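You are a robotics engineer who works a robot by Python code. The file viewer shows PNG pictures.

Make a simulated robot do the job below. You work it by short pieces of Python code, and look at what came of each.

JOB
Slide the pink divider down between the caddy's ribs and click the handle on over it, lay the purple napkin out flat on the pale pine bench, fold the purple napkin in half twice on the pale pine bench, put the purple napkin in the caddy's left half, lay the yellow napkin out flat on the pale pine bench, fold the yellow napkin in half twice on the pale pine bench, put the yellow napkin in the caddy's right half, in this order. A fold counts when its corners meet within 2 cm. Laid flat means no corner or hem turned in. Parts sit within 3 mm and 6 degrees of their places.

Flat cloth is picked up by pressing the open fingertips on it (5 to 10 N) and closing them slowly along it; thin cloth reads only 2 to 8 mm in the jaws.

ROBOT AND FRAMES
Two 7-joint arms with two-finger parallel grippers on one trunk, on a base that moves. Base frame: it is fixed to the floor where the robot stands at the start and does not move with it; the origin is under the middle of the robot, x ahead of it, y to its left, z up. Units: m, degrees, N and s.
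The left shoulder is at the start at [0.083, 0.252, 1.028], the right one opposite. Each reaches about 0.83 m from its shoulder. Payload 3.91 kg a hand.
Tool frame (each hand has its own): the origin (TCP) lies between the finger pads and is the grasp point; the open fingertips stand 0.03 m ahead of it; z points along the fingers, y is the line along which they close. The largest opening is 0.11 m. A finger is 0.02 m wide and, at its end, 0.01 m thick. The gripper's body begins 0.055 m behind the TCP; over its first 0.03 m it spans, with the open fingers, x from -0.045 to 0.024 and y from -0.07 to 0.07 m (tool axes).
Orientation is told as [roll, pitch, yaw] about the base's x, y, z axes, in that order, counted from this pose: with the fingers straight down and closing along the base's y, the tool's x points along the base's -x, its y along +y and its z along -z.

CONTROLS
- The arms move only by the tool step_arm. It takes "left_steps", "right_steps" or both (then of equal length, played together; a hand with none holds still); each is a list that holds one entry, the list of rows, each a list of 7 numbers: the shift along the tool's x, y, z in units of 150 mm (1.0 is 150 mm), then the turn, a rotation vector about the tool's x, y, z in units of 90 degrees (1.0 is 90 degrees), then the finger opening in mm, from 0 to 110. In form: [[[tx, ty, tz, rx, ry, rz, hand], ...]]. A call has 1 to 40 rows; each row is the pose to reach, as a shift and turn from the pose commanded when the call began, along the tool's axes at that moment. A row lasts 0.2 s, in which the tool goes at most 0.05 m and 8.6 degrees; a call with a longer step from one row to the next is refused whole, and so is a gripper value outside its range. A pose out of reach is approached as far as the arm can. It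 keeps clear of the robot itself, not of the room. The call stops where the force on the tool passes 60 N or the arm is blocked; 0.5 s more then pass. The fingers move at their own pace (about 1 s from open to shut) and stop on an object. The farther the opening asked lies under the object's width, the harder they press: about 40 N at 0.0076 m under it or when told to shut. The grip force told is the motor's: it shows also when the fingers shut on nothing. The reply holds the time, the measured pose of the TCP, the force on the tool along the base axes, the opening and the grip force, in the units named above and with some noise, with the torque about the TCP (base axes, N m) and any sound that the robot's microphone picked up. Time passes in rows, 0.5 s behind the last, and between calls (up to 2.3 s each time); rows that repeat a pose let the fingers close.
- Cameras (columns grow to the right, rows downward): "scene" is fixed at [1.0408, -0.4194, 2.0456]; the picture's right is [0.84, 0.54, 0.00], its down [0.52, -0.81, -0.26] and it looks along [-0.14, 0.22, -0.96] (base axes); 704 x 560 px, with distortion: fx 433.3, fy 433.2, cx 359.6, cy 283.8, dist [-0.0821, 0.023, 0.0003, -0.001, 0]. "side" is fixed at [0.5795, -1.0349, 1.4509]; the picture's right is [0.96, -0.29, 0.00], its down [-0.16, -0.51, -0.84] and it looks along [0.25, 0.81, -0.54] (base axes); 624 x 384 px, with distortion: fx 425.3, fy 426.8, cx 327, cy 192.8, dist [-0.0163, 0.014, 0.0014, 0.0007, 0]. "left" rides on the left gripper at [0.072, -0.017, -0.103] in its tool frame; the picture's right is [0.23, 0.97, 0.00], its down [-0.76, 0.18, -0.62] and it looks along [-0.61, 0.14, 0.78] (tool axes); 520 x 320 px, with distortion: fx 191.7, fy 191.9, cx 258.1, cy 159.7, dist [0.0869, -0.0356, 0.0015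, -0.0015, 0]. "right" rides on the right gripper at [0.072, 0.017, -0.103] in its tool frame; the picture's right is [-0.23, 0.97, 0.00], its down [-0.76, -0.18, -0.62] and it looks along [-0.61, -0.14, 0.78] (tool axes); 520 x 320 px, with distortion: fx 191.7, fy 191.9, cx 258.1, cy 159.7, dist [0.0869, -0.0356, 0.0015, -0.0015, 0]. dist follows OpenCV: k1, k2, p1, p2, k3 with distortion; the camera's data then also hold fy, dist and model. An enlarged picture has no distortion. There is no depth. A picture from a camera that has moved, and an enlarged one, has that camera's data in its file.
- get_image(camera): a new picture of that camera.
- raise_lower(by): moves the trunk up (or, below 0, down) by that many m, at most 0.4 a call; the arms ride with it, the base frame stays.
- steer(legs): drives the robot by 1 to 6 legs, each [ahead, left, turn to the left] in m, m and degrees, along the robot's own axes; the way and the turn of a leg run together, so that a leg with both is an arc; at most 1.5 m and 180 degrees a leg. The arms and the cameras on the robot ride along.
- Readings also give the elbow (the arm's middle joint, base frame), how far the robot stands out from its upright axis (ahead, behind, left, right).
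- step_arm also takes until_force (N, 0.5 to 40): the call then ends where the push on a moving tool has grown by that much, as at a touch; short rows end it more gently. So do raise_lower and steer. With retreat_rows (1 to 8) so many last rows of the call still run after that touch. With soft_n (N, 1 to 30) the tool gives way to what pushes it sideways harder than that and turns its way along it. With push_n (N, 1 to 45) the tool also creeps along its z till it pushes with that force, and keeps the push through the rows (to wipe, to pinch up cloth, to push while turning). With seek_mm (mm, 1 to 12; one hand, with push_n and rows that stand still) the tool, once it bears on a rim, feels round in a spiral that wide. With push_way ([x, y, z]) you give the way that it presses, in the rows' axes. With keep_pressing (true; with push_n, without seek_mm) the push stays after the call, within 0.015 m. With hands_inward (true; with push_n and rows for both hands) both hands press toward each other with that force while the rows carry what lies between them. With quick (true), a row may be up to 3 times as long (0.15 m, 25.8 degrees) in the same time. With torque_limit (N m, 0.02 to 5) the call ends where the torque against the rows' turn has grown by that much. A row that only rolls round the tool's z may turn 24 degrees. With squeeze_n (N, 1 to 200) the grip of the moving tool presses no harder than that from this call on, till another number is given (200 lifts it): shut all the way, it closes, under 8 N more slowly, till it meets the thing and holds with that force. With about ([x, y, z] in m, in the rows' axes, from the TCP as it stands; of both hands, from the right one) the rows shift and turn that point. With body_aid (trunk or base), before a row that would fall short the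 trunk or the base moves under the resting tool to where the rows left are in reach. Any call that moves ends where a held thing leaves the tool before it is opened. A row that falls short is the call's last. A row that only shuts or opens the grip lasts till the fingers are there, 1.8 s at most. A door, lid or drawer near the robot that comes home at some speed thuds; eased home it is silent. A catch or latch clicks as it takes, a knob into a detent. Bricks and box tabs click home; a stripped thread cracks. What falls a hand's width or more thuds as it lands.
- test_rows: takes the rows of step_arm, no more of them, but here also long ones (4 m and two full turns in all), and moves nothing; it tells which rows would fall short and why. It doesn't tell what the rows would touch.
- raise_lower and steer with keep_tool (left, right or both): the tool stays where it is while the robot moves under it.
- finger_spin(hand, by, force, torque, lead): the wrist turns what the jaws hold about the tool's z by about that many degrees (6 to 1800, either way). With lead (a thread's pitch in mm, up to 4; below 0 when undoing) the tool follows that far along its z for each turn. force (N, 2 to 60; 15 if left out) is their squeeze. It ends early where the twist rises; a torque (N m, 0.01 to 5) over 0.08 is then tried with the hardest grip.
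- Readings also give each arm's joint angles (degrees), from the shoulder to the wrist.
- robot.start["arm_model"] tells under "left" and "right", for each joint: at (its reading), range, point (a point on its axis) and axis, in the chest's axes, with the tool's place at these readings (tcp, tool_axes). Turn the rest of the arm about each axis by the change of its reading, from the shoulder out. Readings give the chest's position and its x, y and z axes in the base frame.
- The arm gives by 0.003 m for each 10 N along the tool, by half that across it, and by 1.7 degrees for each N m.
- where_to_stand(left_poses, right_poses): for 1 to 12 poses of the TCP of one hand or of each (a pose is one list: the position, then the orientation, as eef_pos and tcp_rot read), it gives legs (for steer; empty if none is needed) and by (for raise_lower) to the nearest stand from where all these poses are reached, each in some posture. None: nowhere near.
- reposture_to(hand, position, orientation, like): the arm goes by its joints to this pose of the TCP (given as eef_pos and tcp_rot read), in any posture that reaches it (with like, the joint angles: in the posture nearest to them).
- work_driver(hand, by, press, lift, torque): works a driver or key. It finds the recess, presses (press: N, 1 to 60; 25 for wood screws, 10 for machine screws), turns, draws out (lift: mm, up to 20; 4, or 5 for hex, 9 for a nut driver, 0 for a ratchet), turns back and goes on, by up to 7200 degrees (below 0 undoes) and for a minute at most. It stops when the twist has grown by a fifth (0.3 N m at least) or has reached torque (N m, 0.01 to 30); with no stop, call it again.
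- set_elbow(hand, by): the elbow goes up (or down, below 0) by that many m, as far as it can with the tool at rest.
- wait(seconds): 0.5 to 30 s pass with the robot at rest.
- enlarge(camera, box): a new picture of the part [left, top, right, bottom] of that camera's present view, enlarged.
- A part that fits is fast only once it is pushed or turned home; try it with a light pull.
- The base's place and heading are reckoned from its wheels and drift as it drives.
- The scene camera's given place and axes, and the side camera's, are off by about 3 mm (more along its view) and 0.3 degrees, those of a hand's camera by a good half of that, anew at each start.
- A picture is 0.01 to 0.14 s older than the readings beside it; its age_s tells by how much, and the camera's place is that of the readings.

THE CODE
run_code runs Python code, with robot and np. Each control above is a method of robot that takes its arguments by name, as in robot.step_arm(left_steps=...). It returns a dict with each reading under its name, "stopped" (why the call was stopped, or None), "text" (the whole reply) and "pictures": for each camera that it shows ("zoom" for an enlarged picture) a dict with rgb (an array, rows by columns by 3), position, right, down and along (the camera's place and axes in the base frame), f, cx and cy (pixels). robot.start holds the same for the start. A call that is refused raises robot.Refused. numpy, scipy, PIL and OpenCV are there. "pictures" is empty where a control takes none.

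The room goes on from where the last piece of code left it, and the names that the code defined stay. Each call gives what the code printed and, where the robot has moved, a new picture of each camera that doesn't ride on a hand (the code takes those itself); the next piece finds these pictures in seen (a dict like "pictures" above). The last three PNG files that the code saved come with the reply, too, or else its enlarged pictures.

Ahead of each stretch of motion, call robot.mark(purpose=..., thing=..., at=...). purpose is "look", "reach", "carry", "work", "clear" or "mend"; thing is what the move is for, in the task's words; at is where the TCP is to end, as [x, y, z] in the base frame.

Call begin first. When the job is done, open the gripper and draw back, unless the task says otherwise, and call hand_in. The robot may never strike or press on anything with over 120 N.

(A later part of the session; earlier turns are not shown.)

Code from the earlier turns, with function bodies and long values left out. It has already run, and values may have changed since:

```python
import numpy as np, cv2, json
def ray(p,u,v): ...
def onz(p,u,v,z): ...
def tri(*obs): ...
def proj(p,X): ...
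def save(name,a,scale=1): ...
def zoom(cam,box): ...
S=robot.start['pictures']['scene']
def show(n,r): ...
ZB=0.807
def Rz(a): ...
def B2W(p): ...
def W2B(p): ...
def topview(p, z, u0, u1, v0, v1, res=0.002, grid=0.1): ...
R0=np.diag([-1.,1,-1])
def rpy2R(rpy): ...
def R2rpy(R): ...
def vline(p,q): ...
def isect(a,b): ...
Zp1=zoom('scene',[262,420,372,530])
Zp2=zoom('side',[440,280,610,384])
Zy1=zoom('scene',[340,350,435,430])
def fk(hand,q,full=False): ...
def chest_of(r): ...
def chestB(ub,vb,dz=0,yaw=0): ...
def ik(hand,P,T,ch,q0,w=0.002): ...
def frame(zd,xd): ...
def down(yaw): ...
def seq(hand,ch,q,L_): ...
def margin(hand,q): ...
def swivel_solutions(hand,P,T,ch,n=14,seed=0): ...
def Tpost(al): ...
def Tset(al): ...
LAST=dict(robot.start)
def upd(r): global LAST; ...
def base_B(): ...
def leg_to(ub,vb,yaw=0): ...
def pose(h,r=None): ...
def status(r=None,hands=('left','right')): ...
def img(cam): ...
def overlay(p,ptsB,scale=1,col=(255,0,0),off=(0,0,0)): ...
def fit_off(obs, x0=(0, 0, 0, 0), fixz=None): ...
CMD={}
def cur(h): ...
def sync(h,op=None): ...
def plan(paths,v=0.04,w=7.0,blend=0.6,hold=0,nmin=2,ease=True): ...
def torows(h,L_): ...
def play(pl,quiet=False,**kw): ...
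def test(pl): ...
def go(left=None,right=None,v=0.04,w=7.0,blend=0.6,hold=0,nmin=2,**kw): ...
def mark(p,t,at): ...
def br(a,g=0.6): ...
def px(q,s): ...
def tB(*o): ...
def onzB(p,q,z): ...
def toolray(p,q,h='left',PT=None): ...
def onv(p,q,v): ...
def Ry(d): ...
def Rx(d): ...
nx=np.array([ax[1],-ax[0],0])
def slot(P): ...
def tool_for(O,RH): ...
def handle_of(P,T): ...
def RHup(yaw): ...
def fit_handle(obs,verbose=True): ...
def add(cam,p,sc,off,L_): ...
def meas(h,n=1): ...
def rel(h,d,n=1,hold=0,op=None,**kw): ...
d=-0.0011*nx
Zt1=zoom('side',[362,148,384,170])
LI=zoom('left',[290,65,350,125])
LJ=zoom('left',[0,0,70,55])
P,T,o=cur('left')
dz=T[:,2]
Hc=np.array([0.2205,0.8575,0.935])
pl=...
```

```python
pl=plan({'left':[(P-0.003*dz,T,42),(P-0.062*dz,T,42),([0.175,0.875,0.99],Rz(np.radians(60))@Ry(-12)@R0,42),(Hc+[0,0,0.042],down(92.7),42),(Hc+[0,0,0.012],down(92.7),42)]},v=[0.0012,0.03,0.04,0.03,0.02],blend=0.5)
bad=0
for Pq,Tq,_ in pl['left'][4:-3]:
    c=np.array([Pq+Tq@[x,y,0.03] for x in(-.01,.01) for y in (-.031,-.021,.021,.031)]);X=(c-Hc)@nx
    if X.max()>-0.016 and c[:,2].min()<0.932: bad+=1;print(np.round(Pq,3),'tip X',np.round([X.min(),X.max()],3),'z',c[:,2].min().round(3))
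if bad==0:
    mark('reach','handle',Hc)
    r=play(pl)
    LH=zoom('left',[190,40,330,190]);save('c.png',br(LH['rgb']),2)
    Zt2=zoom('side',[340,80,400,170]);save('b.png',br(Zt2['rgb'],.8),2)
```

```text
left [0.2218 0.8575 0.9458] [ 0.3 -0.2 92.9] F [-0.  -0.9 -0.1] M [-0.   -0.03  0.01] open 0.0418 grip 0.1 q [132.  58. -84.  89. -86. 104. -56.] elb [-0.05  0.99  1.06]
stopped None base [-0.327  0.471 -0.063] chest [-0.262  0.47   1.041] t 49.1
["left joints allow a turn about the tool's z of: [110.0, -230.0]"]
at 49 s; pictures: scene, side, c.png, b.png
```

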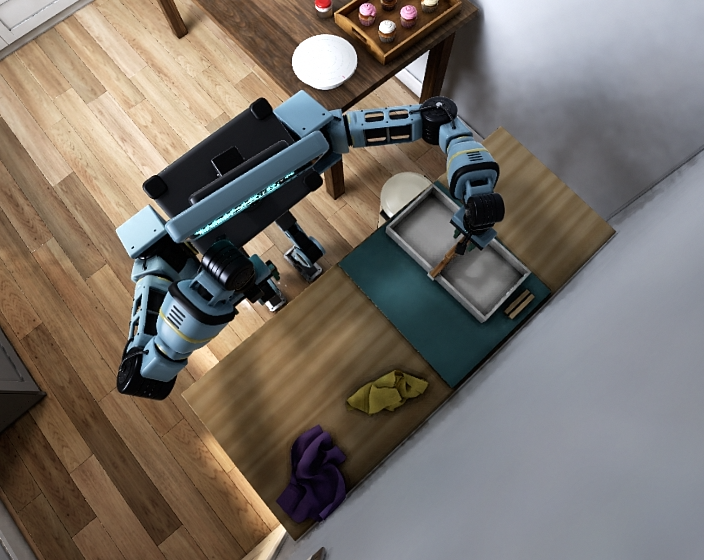

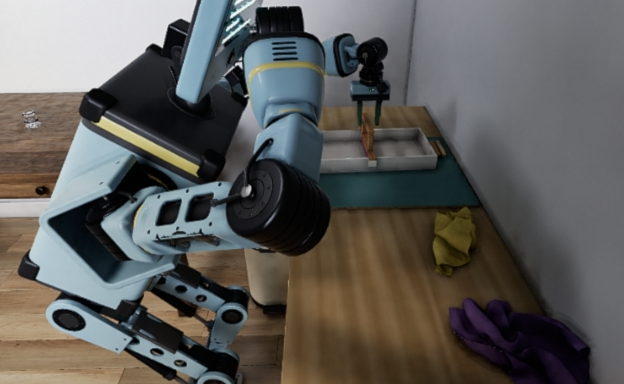

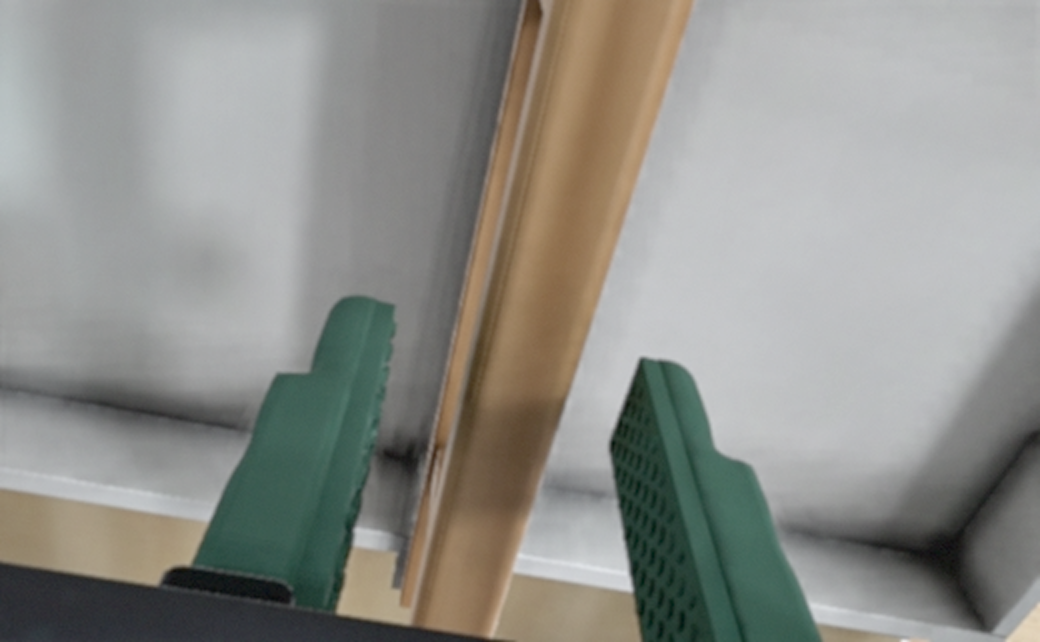

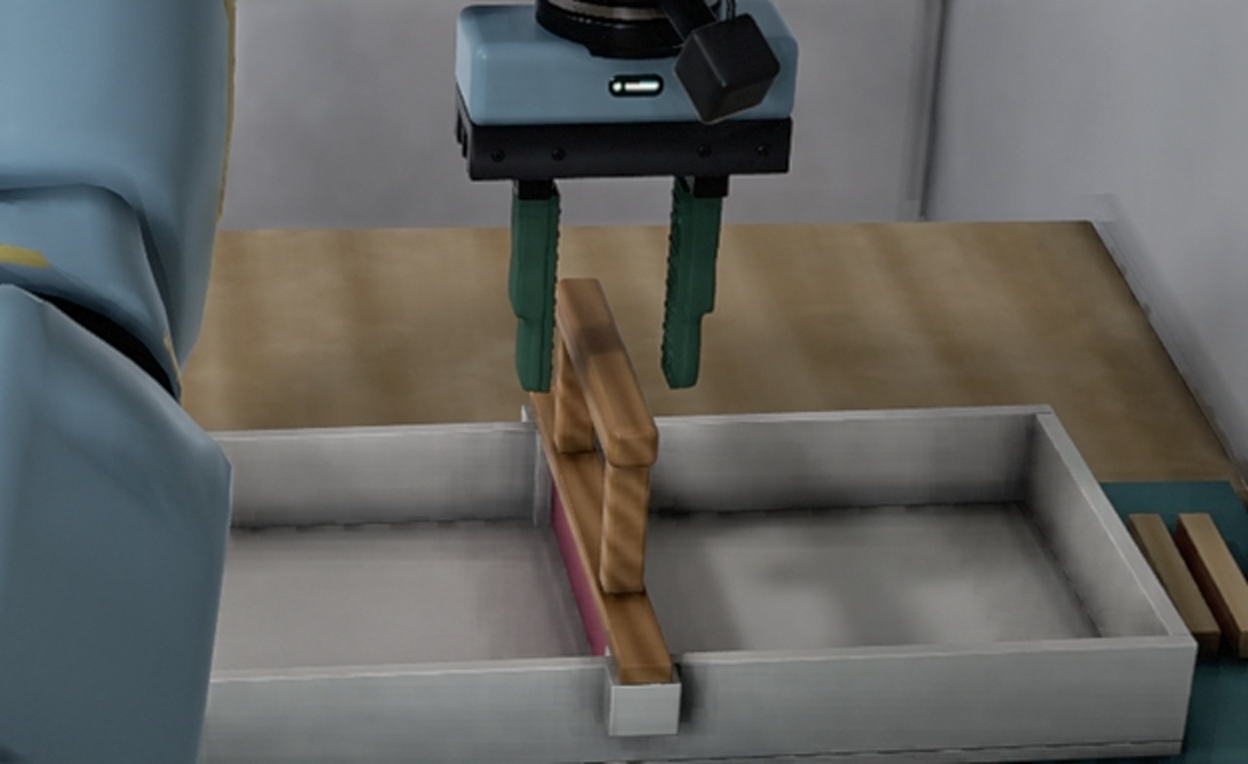

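```python
out=[]
for q,zt in [((692,2),.023),((572,385),.023),((497,636),.023),((545,2),.034),((462,400),.034),((412,620),.034)]:
    o,d=toolray(LH,px(q,2));X=o+d*(zt-o[2])/d[2];print(q,X)
for q in [(395,304),(643,359),(611,447)]:
    o,d=toolray(LH,px(q,2));print('tip',q,o+d*(0.03-o[2])/d[2])
print('side tips',onv(Zt2,px((550,392),2),0.848),onv(Zt2,px((671,388),2),0.848))
print('side bar',onv(Zt2,px((607,462),2),0.789),onv(Zt2,px((656,460),2),0.789),onv(Zt2,px((559,281),2),0.925),onv(Zt2,px((599,280),2),0.925))
```

```text
(692, 2) [0.0623 0.0102 0.023 ]
(572, 385) [0.0045 0.0103 0.023 ]
(497, 636) [-0.059   0.0111  0.023 ]
(545, 2) [ 0.0567 -0.0076  0.034 ]
(462, 400) [-0.0092 -0.0067  0.034 ]
(412, 620) [-0.0697 -0.0068  0.034 ]
tip (395, 304) [ 0.009  -0.0215  0.03  ]
tip (643, 359) [0.0086 0.0225 0.03  ]
tip (611, 447) [-0.0106  0.0226  0.03  ]
side tips [0.1987 0.848  0.9238] [0.2422 0.848  0.925 ]
side bar [0.2133 0.789  0.9234] [0.2302 0.789  0.924 ] [0.2084 0.925  0.935 ] [0.2234 0.925  0.9353]
at 49 s; pictures: none, as the robot has not moved
```

```python
P,T,o=cur('left')
Pn=P+[-0.0012,0,-0.011]
r=play({'left':[((P+Pn)/2,T,26),(Pn,T,24),(Pn,T,0)]})
mark('work','handle',Pn)
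r=play({'left':[(Pn,T,0)]*8},push_n=42)
print(r['text'])
```

```text
left [0.2201 0.8572 0.9342] [ 0.2 -0.2 92.9] F [2.  0.8 0.3] M [ 0.04 -0.11  0.01] open 0.017 grip 39.7 q [131.  59. -84.  90. -86. 102. -55.] elb [-0.05  0.99  1.06]
stopped None base [-0.327  0.471 -0.063] chest [-0.261  0.47   1.041] t 50.4
["left joints allow a turn about the tool's z of: [110.0, -220.0]", 'heard: snap']
left [0.2188 0.8565 0.933 ] [-0.7  0.  92.9] F [ 2.6  4.3 42.6] M [ 0.01  0.   -0.08] open 0.017 grip 40.3 q [131.  59. -83.  90. -87. 102. -55.] elb [-0.05  0.99  1.06]
stopped None base [-0.327  0.471 -0.063] chest [-0.264  0.468  1.04 ] t 52.2
["left joints allow a turn about the tool's z of: [110.0, -220.0]"]
clock: 52.2
left_eef_pos: [1.0528, 0.0889, 0.933]
left_tcp_rot: [-0.7, 0.0, 77.1]
left_force: [3.7, 3.4, 42.6]
left_mean force: [3.2, 1.59, 29.92]
left_moment: [0.01, 0.0, -0.08]
left_opening: 0.017
left_finger_force: 40.3
left_joint angles: [130.6, 59.2, -83.4, 90.4, -86.8, 101.6, -55.3]
left_elbow: [0.8287, 0.2904, 1.0557]
right_eef_pos: [0.7094, -0.3547, 1.1135]
right_tcp_rot: [0.0, -0.1, -16.1]
right_force: [-0.4, 0.1, 0.3]
right_mean force: [-0.05, -0.1, -0.15]
right_moment: [0.02, -0.02, -0.01]
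right_opening: 0.11
right_finger_force: 0.1
right_joint angles: [147.1, 31.7, -61.8, 114.9, -52.0, 114.7, -83.0]
right_elbow: [0.648, -0.6201, 1.1578]
left joints allow a turn about the tool's z of: [110.0, -220.0]
trunk travel left (down, up): [-0.288, 0.226]
robot x, y, heading: [0.4228, -0.1334, -15.9]
stands out: [0.604, 0.319, 0.589, 0.48]
chest position: [0.4818, -0.153, 1.0401]
chest axes: [[0.7975, -0.227, -0.559], [0.2746, 0.9615, 0.0014], [0.5372, -0.1547, 0.8292]]
at 52 s; pictures: scene, side
```

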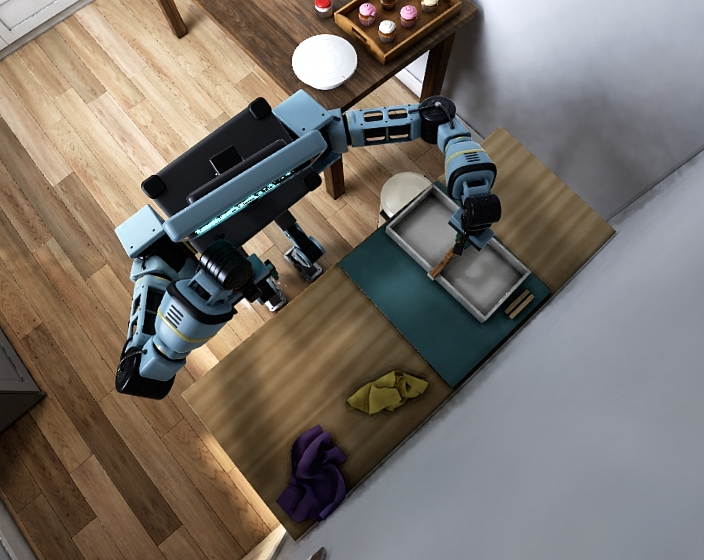

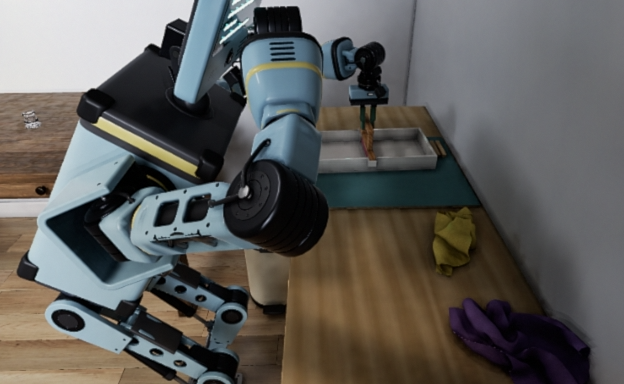

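```python
CMD['left']=(CMD['left'][0],T,0)
r=rel('left',[0,0,0.012],3)
f=r['left_force'][2];k=(42.6-f)/12;need=f/k;print(f,k,need)
r=rel('left',[0,0,(need+3.0)/1000],6,hold=2,until_force=5)
print(r['text'][:260])
Zt1=zoom('side',[362,148,384,170]);save('b.png',br(Zt1['rgb'],.8),1.5)
```

```text
left [0.2194 0.8564 0.933 ] [-0.2  0.  92.8] F [ 4.9  2.  18.1] M [-0.04 -0.06 -0.01] open 0.017 grip 40.3 q [131.  59. -83.  90. -87. 102. -55.] elb [-0.05  0.99  1.05]
stopped None base [-0.327  0.471 -0.063] chest [-0.263  0.47   1.04 ] t 53.1
["left joints allow a turn about the tool's z of: [110.0, -220.0]"]
18.1 2.0416666666666665 8.865306122448981
left [0.2195 0.8589 0.9335] [ 0.6 -0.1 92.7] F [ 0.2  0.4 -0.6] M [-0.02 -0.06  0.01] open 0.0168 grip 40.0 q [131.  59. -83.  90. -86. 103. -55.] elb [-0.05  0.99  1.05]
stopped None base [-0.327  0.471 -0.063] chest [-0.261  0.471  1.04 ] t 55.5
["left joints allow a turn about the tool's z of: [110.0, -220.0]"]
clock: 55.5
left_eef_pos: [1.0541, 0.091, 0.9335]
left_tcp_rot: [0.6, -0.1, 76.9]
left_force: [0.3, 0.3, -0.6]
left_mean force: [0.04, -0.43, -0.27]
left_moment: [-0.04, -0.05, 0.01]
left_opening: 0.0168
left_finger_force: 40.0
left_joint angles: [130.8, 58.9,
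at 56 s; pictures: scene, side, b.png
```

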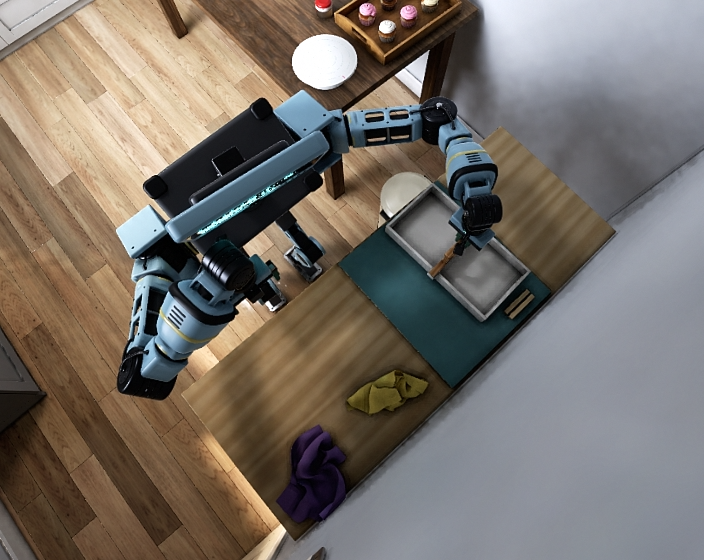

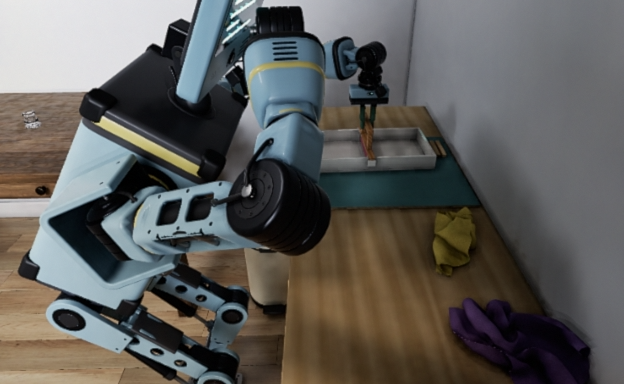

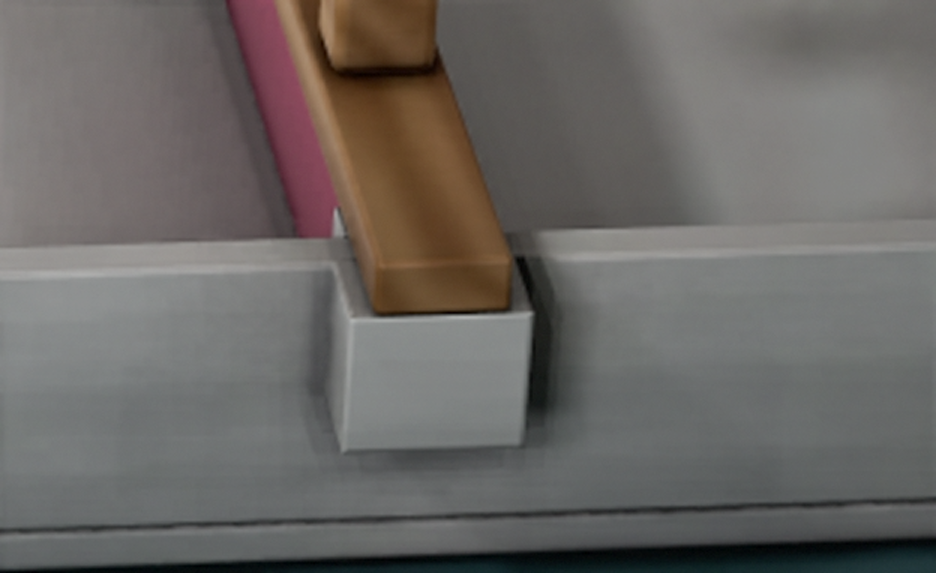

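```python
r=rel('left',[0,0,0.004],3,hold=2,until_force=6)
print(r['text'][:260])
Zt1=zoom('side',[362,148,384,170]);save('b.png',br(Zt1['rgb'],.8),1.5)
Zt2=zoom('side',[340,80,450,180]);save('c.png',br(Zt2['rgb'],.8),2)
```

```text
left [0.2195 0.8588 0.9378] [ 0.6 -0.1 92.6] F [-0.1  0.1 -5.9] M [-0.02  0.01  0.01] open 0.0168 grip 39.9 q [131.  59. -83.  90. -86. 104. -55.] elb [-0.05  0.99  1.06]
stopped None base [-0.327  0.471 -0.063] chest [-0.261  0.471  1.04 ] t 56.7
["left joints allow a turn about the tool's z of: [110.0, -220.0]"]
clock: 56.7
left_eef_pos: [1.0541, 0.0909, 0.9378]
left_tcp_rot: [0.6, -0.1, 76.8]
left_force: [-0.1, 0.1, -5.9]
left_mean force: [0.05, -0.21, -6.0]
left_moment: [-0.02, 0.02, 0.01]
left_opening: 0.0168
left_finger_force: 39.9
left_joint angles: [131.1, 58.7,
at 57 s; pictures: scene, side, b.png, c.png
```

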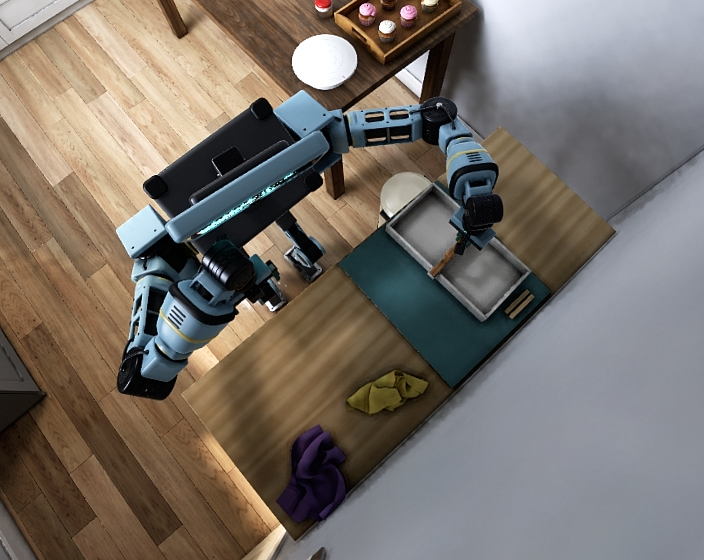

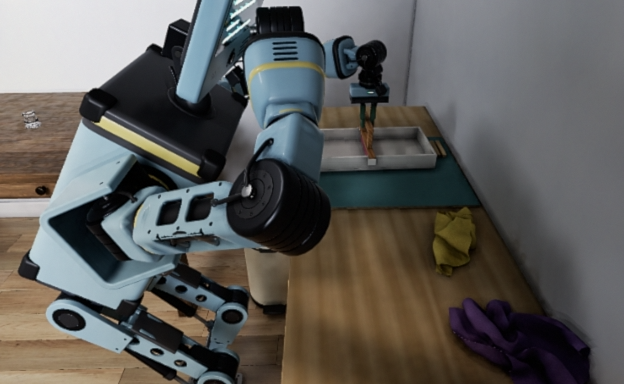

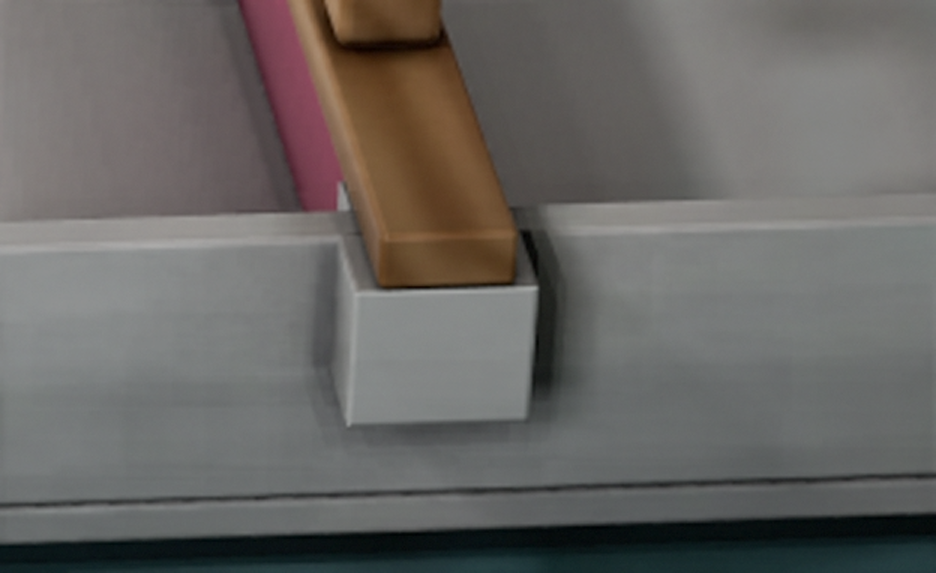

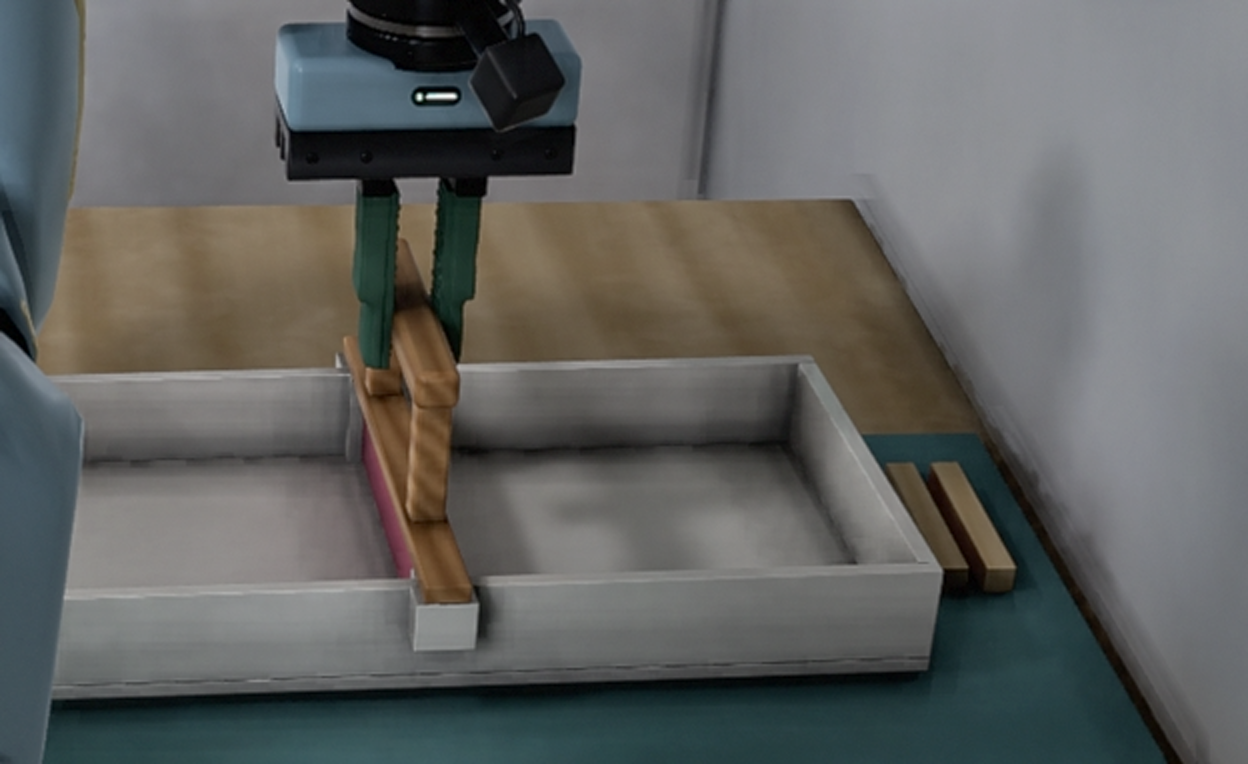

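```python
P,T,o=cur('left')
mark('clear','handle',[0.22,0.80,1.02])
Pd=P+[0,0,-0.0048]
rows=[(P+[0,0,-0.002],T,0),(P+[0,0,-0.004],T,0),(Pd,T,0),(Pd,T,0),(Pd,T,45)]
CMD['left_save']=CMD['left'];CMD['left']=(Pd,T,45)
pl2=plan({'left':[(Pd+[0,0,0.05],T,45),([0.22,0.80,1.02],down(70),45)]},v=[0.025,0.04]);CMD['left']=CMD.pop('left_save')
r=play({'left':rows+pl2['left']})
print('B',tB((Zp1,365,22),(Zp2,32,100)))
print('C',tB((Zp1,497,188),(Zp2,258,97)),tB((Zp1,449,128),(Zp2,168,97)))
print('D',tB((Zp1,363,480),(Zp2,510,262)))
print('A',onzB(Zp1,(148,412),0.809))
print('edge AB',tB((Zp1,220,315),(Zp2,253,343)),tB((Zp1,256,93),(Zp2,43,182)))
for t in [(226,190),(231,250),(237,125)]:
    o,d=ray(Zp1,*t);pts=np.array([o+d*(z_-o[2])/d[2] for z_ in (0.81,0.82,0.83,0.84,0.85)]);print(t,np.round(proj(Zp2,pts)).tolist())
save('a.png',br(Zp1['rgb'],.6),1.5);save('b.png',br(Zp2['rgb'],.6),1.5)
```

```text
left [0.2215 0.8016 1.0081] [ 0.7  0.  70. ] F [0.7 0.6 0.1] M [0.01 0.05 0.  ] open 0.045 grip 0.0 q [144.  51. -89.  87. -78. 108. -71.] elb [-0.02  0.96  1.1 ]
stopped None base [-0.327  0.471 -0.063] chest [-0.261  0.47   1.036] t 60.5
["left joints allow a turn about the tool's z of: [100.0, -250.0]"]
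B (array([0.3218, 0.2376, 0.8008]), [4.1, 4.1])
C (array([0.4398, 0.2342, 0.8057]), [7.9, 7.9]) (array([0.3957, 0.2363, 0.803 ]), [4.3, 4.3])
D (array([0.4943, 0.0953, 0.8474]), [5.6, 5.6])
A [0.3927 0.0252 0.809 ]
edge AB (array([0.3838, 0.0825, 0.8079]), [2.9, 2.9]) (array([0.3092, 0.1705, 0.8145]), [2.6, 2.6])
(226, 190) [[112.0, 259.0], [115.0, 242.0], [118.0, 225.0], [120.0, 208.0], [123.0, 191.0]]
(231, 250) [[176.0, 289.0], [179.0, 272.0], [182.0, 254.0], [184.0, 237.0], [187.0, 219.0]]
(237, 125) [[53.0, 216.0], [56.0, 200.0], [58.0, 183.0], [61.0, 167.0], [64.0, 150.0]]
at 61 s; pictures: scene, side, a.png, b.png
```

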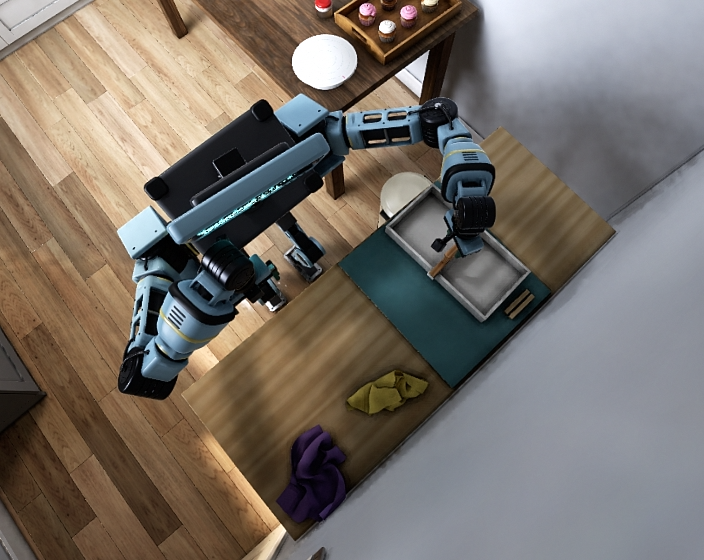

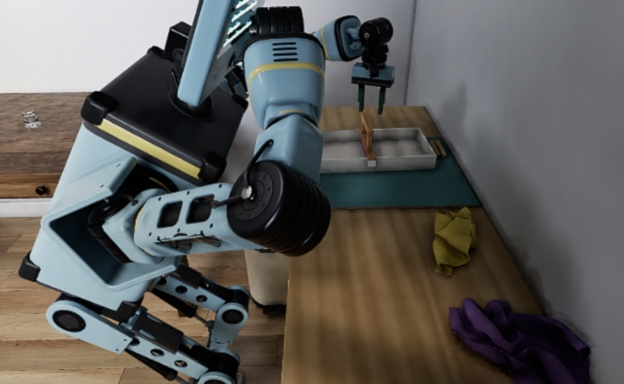

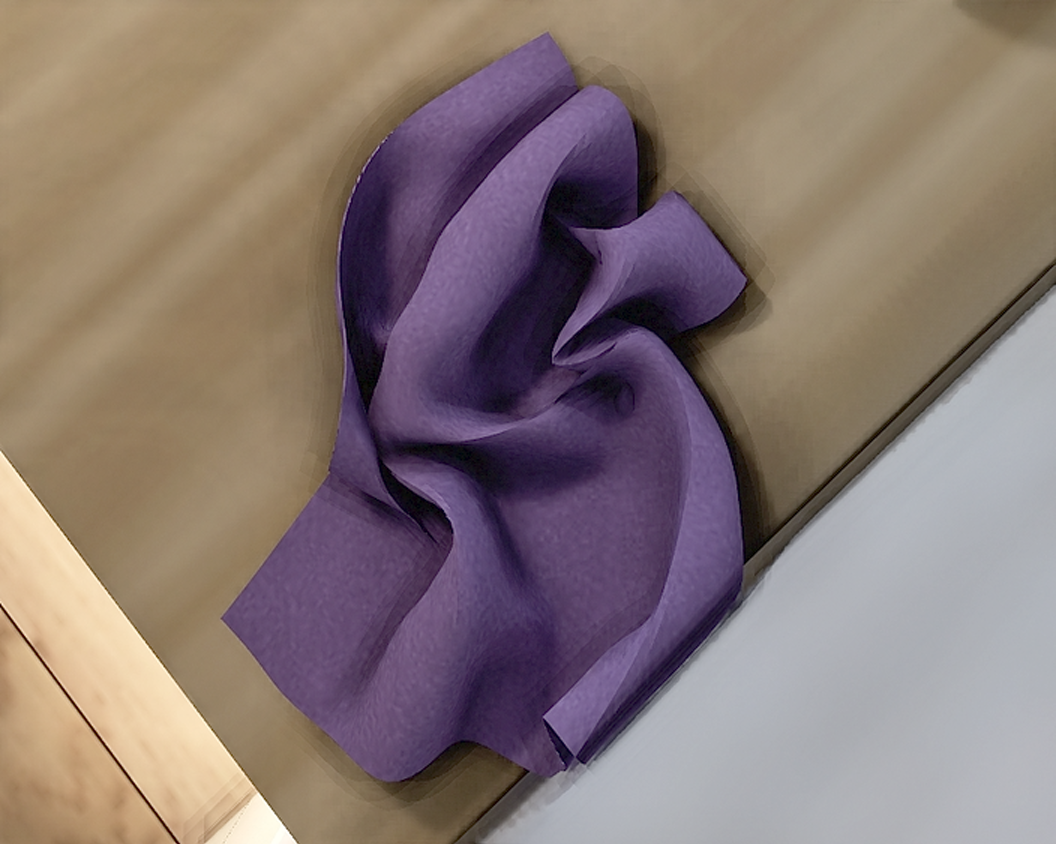

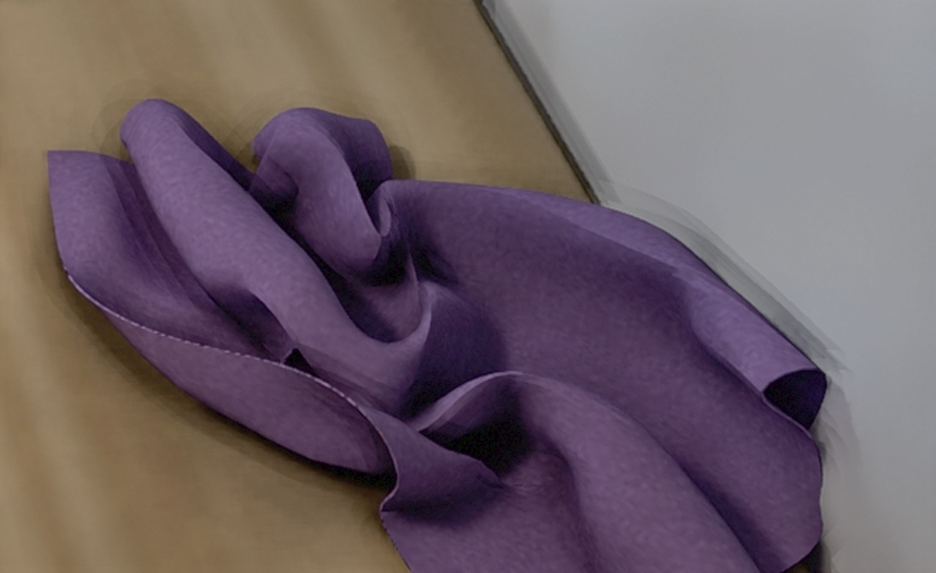

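```python
A=onzB(Zp1,(148,412),0.808);Bc=onzB(Zp1,(365,22),0.808)
print(A,Bc,[onzB(Zp1,q,0.808) for q in [(220,315),(193,470),(386,58),(256,93)]])
for ub,vb in [(-0.30,0.19)]:
    ch=chestB(ub,vb)
    seq('left',ch,np.array(LAST['left_joint angles']),[('B',[0.333,0.213,0.832],down(-8)),('up',[0.36,0.28,1.09],Ry(-50)@R0),('lay',[0.09,0.29,0.834],down(0)),('f1',[0.09,0.29,0.834],down(90)),('f1b',[0.36,0.29,0.84],down(90))])
    seq('right',ch,np.array(LAST['right_joint angles']),[('A',[0.40,0.05,0.832],down(9)),('up',[0.36,0.05,1.09],Ry(-50)@R0),('lay',[0.09,0.06,0.834],down(0)),('f1',[0.09,0.06,0.834],down(-90)),('f1b',[0.36,0.06,0.84],down(-90))])
```

```text
[0.3927 0.025  0.808 ] [0.3182 0.2399 0.808 ] [array([0.3813, 0.0839, 0.808 ]), array([0.4306, 0.0253, 0.808 ]), array([0.3405, 0.2363, 0.808 ]), array([0.3066, 0.1705, 0.808 ])]
B            [ 125.    3.  -93.   53.  -87.   88. -138.] err 0.000 0.0 elbow [0.113 0.429 1.031]
up           [ 144.   23.  -86.   89. -117.   82. -114.] err 0.000 0.0 elbow [0.076 0.546 1.138]
lay          [128.  33. -95. 126. -89.  86. -87.] err 0.000 0.0 elbow [0.074 0.597 1.046]
f1           [129.  33. -96. 126. -88.  85.   3.] err 0.000 0.0 elbow [0.074 0.597 1.05 ]
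f1b          [126.  10. -94.  53. -86.  88. -48.] err 0.000 0.0 elbow [0.112 0.473 1.037]
A            [ 125.    5.  -93.   33.  -87.   89. -162.] err 0.000 0.0 elbow [ 0.113 -0.064  1.027]
up           [ 140.   30.  -80.   92. -119.   84. -119.] err 0.000 0.0 elbow [ 0.068 -0.204  1.115]
lay          [124.  39. -91. 128. -90.  90. -90.] err 0.000 0.0 elbow [ 0.057 -0.247  1.026]
f1           [124.  39. -90. 128. -90.  90.  -0.] err 0.000 0.0 elbow [ 0.057 -0.247  1.025]
f1b          [124.  15. -90.  56. -90.  90. -49.] err 0.000 0.0 elbow [ 0.108 -0.119  1.028]
at 61 s; pictures: none, as the robot has not moved
```

```python
mark('reach','purple napkin',[0.333,0.213,0.832])
r=upd(robot.steer(legs=[leg_to(-0.29,0.175)]));sync('left',45);sync('right',110);status()
L7=img('left');R7=img('right')
pts=[A,Bc,[0,0,ZB],[0.503,0,ZB],[0.003,0.585,ZB]]
save('a.png',br(overlay(L7,pts[:2],2,off=(0.003,-0.008,-0.006)),.8));save('b.png',br(overlay(R7,pts[:4],2,off=(0.003,-0.008,-0.006)),.8))
```

```text
left [0.2551 0.5068 1.0098] [ 0.8  0.  70.2] F [ 0.2 -0.   0.2] M [ 0.01  0.   -0.04] open 0.045 grip 0.2 q [144.  51. -89.  87. -78. 108. -71.] elb [0.01 0.66 1.1 ]
right [0.048  0.0434 1.1131] [ 0.  -0.2  0. ] F [ 0.1 -0.4 -0.2] M [0.   0.03 0.01] open 0.11 grip 0.1 q [148.  31. -62. 114. -52. 115. -83.] elb [ 0.06 -0.23  1.16]
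stopped None base [-0.293  0.178 -0.163] chest [-0.227  0.175  1.035] t 64.0
Traceback (most recent call last):
  File "code54", line 6, in <module>
    save('a.png',br(overlay(L7,pts[:2],2,off=(0.003,-0.008,-0.006)),.8));save('b.png',br(overlay(R7,pts[:4],2,off=(0.003,-0.008,-0.006)),.8))
                    ~~~~~~~^^^^^^^^^^^^^^^^^^^^^^^^^^^^^^^^^^^^^^^^
  File "code18", line 7, in overlay
    u,v=proj(p,B2W(np.array(P)+off))[0];cv2.drawMarker(a,(int(round((u+.5)*scale-.5)),int(round((v+.5)*scale-.5))),col,cv2.MARKER_CROSS,9,1)
                                        ~~~~~~~~~~~~~~^^^^^^^^^^^^^^^^^^^^^^^^^^^^^^^^^^^^^^^^^^^^^^^^^^^^^^^^^^^^^^^^^^^^^^^^^^^^^^^^^^^^^^
cv2.error: OpenCV(4.12.0) :-1: error: (-5:Bad argument) in function 'drawMarker'
> Overload resolution failed:
>  - Can't parse 'position'. Sequence item with index 0 has a wrong type
>  - Can't parse 'position'. Sequence item with index 0 has a wrong type
at 64 s; pictures: scene, side
```

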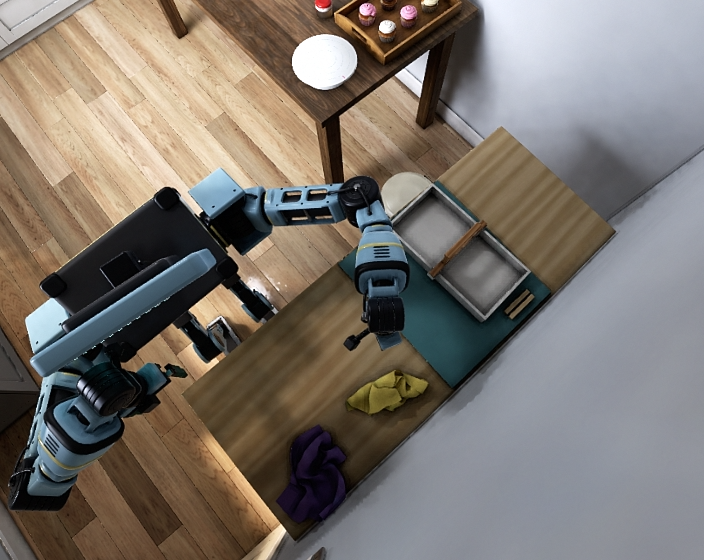

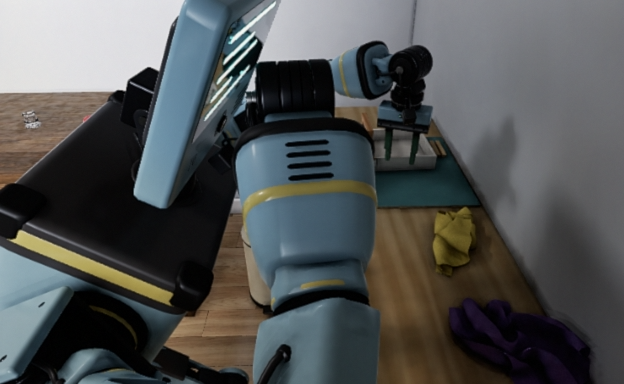

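```python
OFF=np.array([0.003,-0.008,-0.006])
def unit(x): x=np.array(x,float);return x/np.linalg.norm(x)
eA=unit([-0.19,0.98,0]);nA=np.array([eA[1],-eA[0],0])
eB=unit([-0.165,-0.986,0]);nB=np.array([-eB[1],eB[0],0])
gA=A+OFF+0.022*eA+0.012*nA;gB=Bc+OFF+0.022*eB+0.012*nB
yA=np.degrees(np.arctan2(nA[1],nA[0]));yB=np.degrees(np.arctan2(nB[1],nB[0]));print(gA,gB,yA,yB)
pl=plan({'left':[([0.31,0.27,0.93],down(yB),30),([gB[0],gB[1],0.875],down(yB),30)],'right':[([0.34,0.04,0.94],down(yA),30),([gA[0],gA[1],0.875],down(yA),30)]},v=[0.04,0.03]);test(pl)
mark('reach','purple napkin',[gB[0],gB[1],0.832])
r=play(pl)
LH=zoom('left',[150,20,370,200]);RH_=zoom('right',[150,20,370,200])
save('a.png',br(LH['rgb'],.7),2);save('b.png',br(RH_['rgb'],.7),2)
```

```text
[0.4033 0.0408 0.802 ] [0.3294 0.2082 0.802 ] 10.972240237811643 -9.500010595625977
17 rows: every row is in reach
left [0.329  0.2073 0.8733] [-0.1  0.1 -9.4] F [ 0.6 -0.3 -0.3] M [-0.    0.01 -0.02] open 0.0299 grip 0.0 q [ 128.    7.  -90.   60.  -87.   93. -136.] elb [0.12 0.44 1.05]
right [0.4027 0.04   0.8734] [ 0.2  0.3 11. ] F [ 0.4 -0.6 -0.6] M [-0.04 -0.02  0.02] open 0.0305 grip 0.1 q [ 129.    7.  -92.   37.  -86.   93. -161.] elb [ 0.12 -0.09  1.05]
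stopped None base [-0.293  0.177 -0.163] chest [-0.225  0.174  1.036] t 67.7
["left joints allow a turn about the tool's z of: [30.0, -310.0]", "right joints allow a turn about the tool's z of: [330.0, -10.0]"]
at 68 s; pictures: scene, side, a.png, b.png
```

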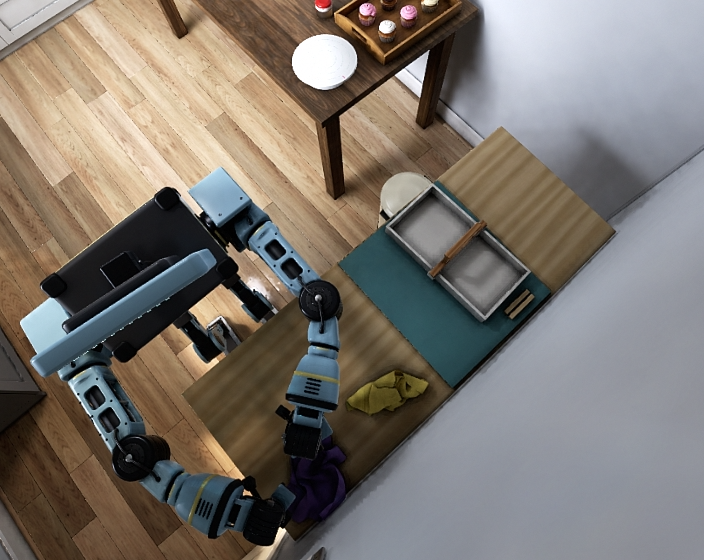

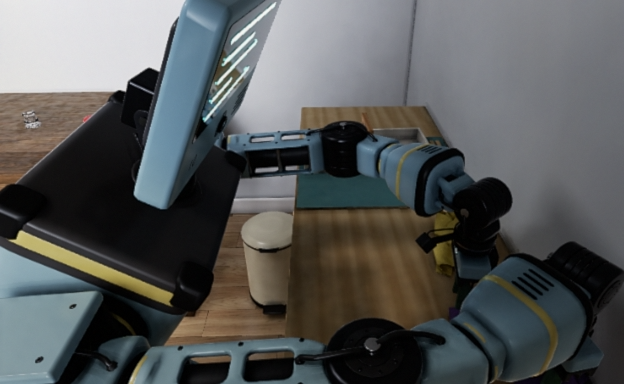

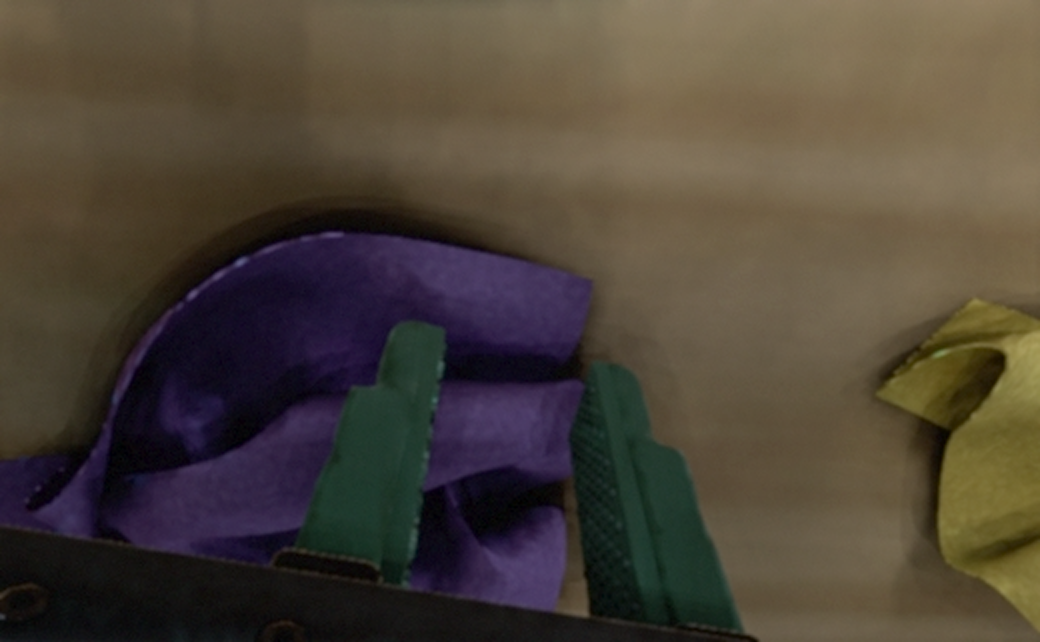

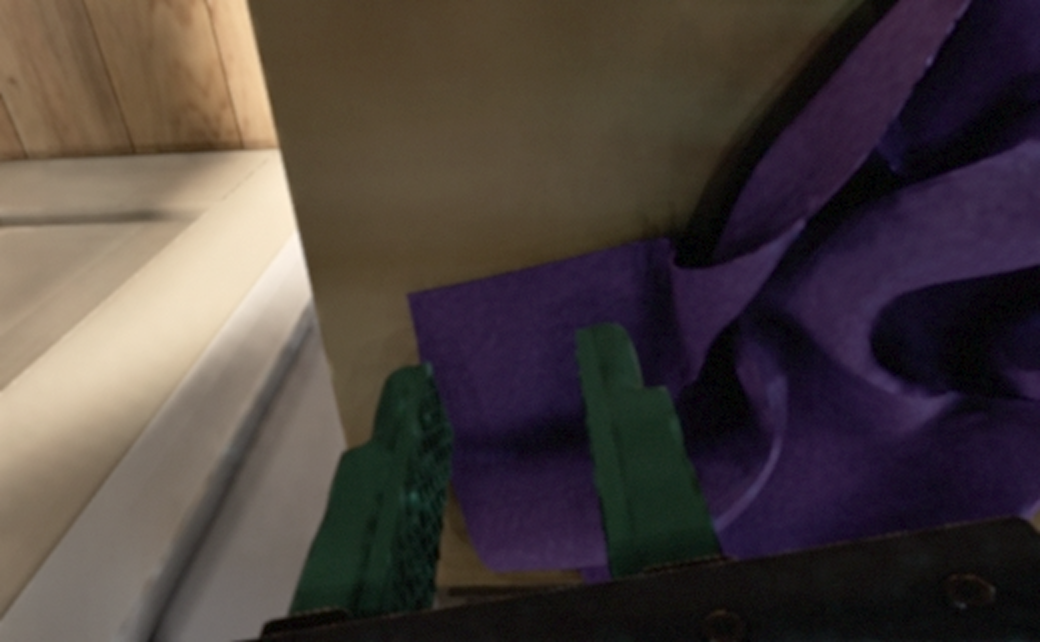

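```python
for z_ in (0.802,0.806):
    print(z_,'B',onzB(LH,px((594,280),2),z_),onzB(LH,px((572,358),2),z_),onzB(LH,px((400,236),2),z_),'A',onzB(RH_,px((408,294),2),z_),onzB(RH_,px((668,238),2),z_),onzB(RH_,px((450,440),2),z_))
    print('  bench end',onzB(RH_,px((248,2),2),z_),onzB(RH_,px((346,445),2),z_),'yellow corner',onzB(LH,px((877,396),2),z_))
print('yellow corner scene',onzB(Zy1,(80,426),0.808))
for h,p,qs in (('left',LH,[(445,327),(594,364)]),('right',RH_,[(431,363),(576,329)])):
    for q in qs:
        o,d=toolray(p,px(q,2),h);print(h,'tip',o+d*(0.03-o[2])/d[2])
R7z=R7
print('bench corner',tB((R7,*[float(x) for x in proj(R7,B2W([0,0,.802]))[0]]),(S,181,394)))
```

```text
0.802 B [0.3217 0.2285 0.802 ] [0.3439 0.2255 0.802 ] [0.3137 0.1795 0.802 ] A [0.4009 0.0113 0.802 ] [0.3891 0.0778 0.802 ] [0.447  0.0179 0.802 ]
  bench end [ 0.3375 -0.0134  0.802 ] [ 0.4476 -0.0137  0.802 ] yellow corner [0.3502 0.3137 0.802 ]
0.806 B [0.3201 0.228  0.806 ] [0.3418 0.225  0.806 ] [0.3124 0.1801 0.806 ] A [0.3993 0.012  0.806 ] [0.3878 0.0769 0.806 ] [0.4443 0.0185 0.806 ]
  bench end [ 0.3373 -0.0122  0.806 ] [ 0.4449 -0.0125  0.806 ] yellow corner [0.348  0.3112 0.806 ]
yellow corner scene [0.3451 0.3242 0.808 ]
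left tip [ 0.0089 -0.0152  0.03  ]
left tip [0.0077 0.0168 0.03  ]
right tip [ 0.0064 -0.018   0.03  ]
right tip [0.0071 0.0135 0.03  ]
bench corner (array([-0.0001,  0.0003,  0.8084]), [0.7, 0.7])
at 68 s; pictures: none, as the robot has not moved
```

```python
OFF=np.array([0.003,-0.0117,-0.006])
gA=np.array([0.4046,0.0379,0.838]);gB=np.array([0.3277,0.2038,0.838])
sync('left',30);sync('right',30)
r=go(left=[(gB,down(yB),30)],right=[(gA,down(yA),30)],v=0.02)
def pinch(hands,op,f=7,settle=3,step=4.0,**kw):
    ops=[op]*settle+list(np.arange(op-step,2,-step))+[0,0]
    return play({h:[(cur(h)[0],cur(h)[1],float(o)) for o in ops] for h in hands},push_n=f,**kw)
r=pinch(['left','right'],30)
LH=zoom('left',[150,20,370,200]);RH_=zoom('right',[150,20,370,200])
save('a.png',br(LH['rgb'],.7),2);save('b.png',br(RH_['rgb'],.7),2)
```

```text
left [0.3287 0.2059 0.8387] [ 0.2 -0.1 -9.4] F [ 0.4  0.3 -0.2] M [0.   0.02 0.  ] open 0.0299 grip 0.2 q [ 126.    7.  -91.   61.  -89.   90. -135.] elb [0.12 0.44 1.03]
right [0.4044 0.0378 0.8384] [-0.3 -0.1 10.8] F [-0.4 -0.5  1.2] M [ 0.01  0.   -0.01] open 0.0305 grip 0.0 q [ 126.    8.  -93.   39.  -87.   90. -160.] elb [ 0.12 -0.09  1.03]
stopped None base [-0.293  0.177 -0.163] chest [-0.225  0.174  1.036] t 68.8
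["left joints allow a turn about the tool's z of: [30.0, -310.0]", "right joints allow a turn about the tool's z of: [330.0, -10.0]"]
left [0.3288 0.2069 0.8309] [ 0.1 -0.4 -9.6] F [ 0.9 -0.6  6.2] M [ 0.01 -0.01  0.01] open 0.0 grip 23.9 q [ 125.    7.  -91.   61.  -89.   89. -135.] elb [0.12 0.44 1.03]
right [0.4052 0.0356 0.8314] [-0.1 -0.2 10.8] F [-1.1  1.   6.2] M [-0.01 -0.04  0.01] open 0.01 grip 36.1 q [ 125.    8.  -93.   38.  -88.   89. -160.] elb [ 0.12 -0.09  1.03]
stopped None base [-0.293  0.178 -0.163] chest [-0.226  0.176  1.035] t 73.0
["left joints allow a turn about the tool's z of: [30.0, -300.0]", "right joints allow a turn about the tool's z of: [330.0, -10.0]"]
at 73 s; pictures: scene, side, a.png, b.png
```

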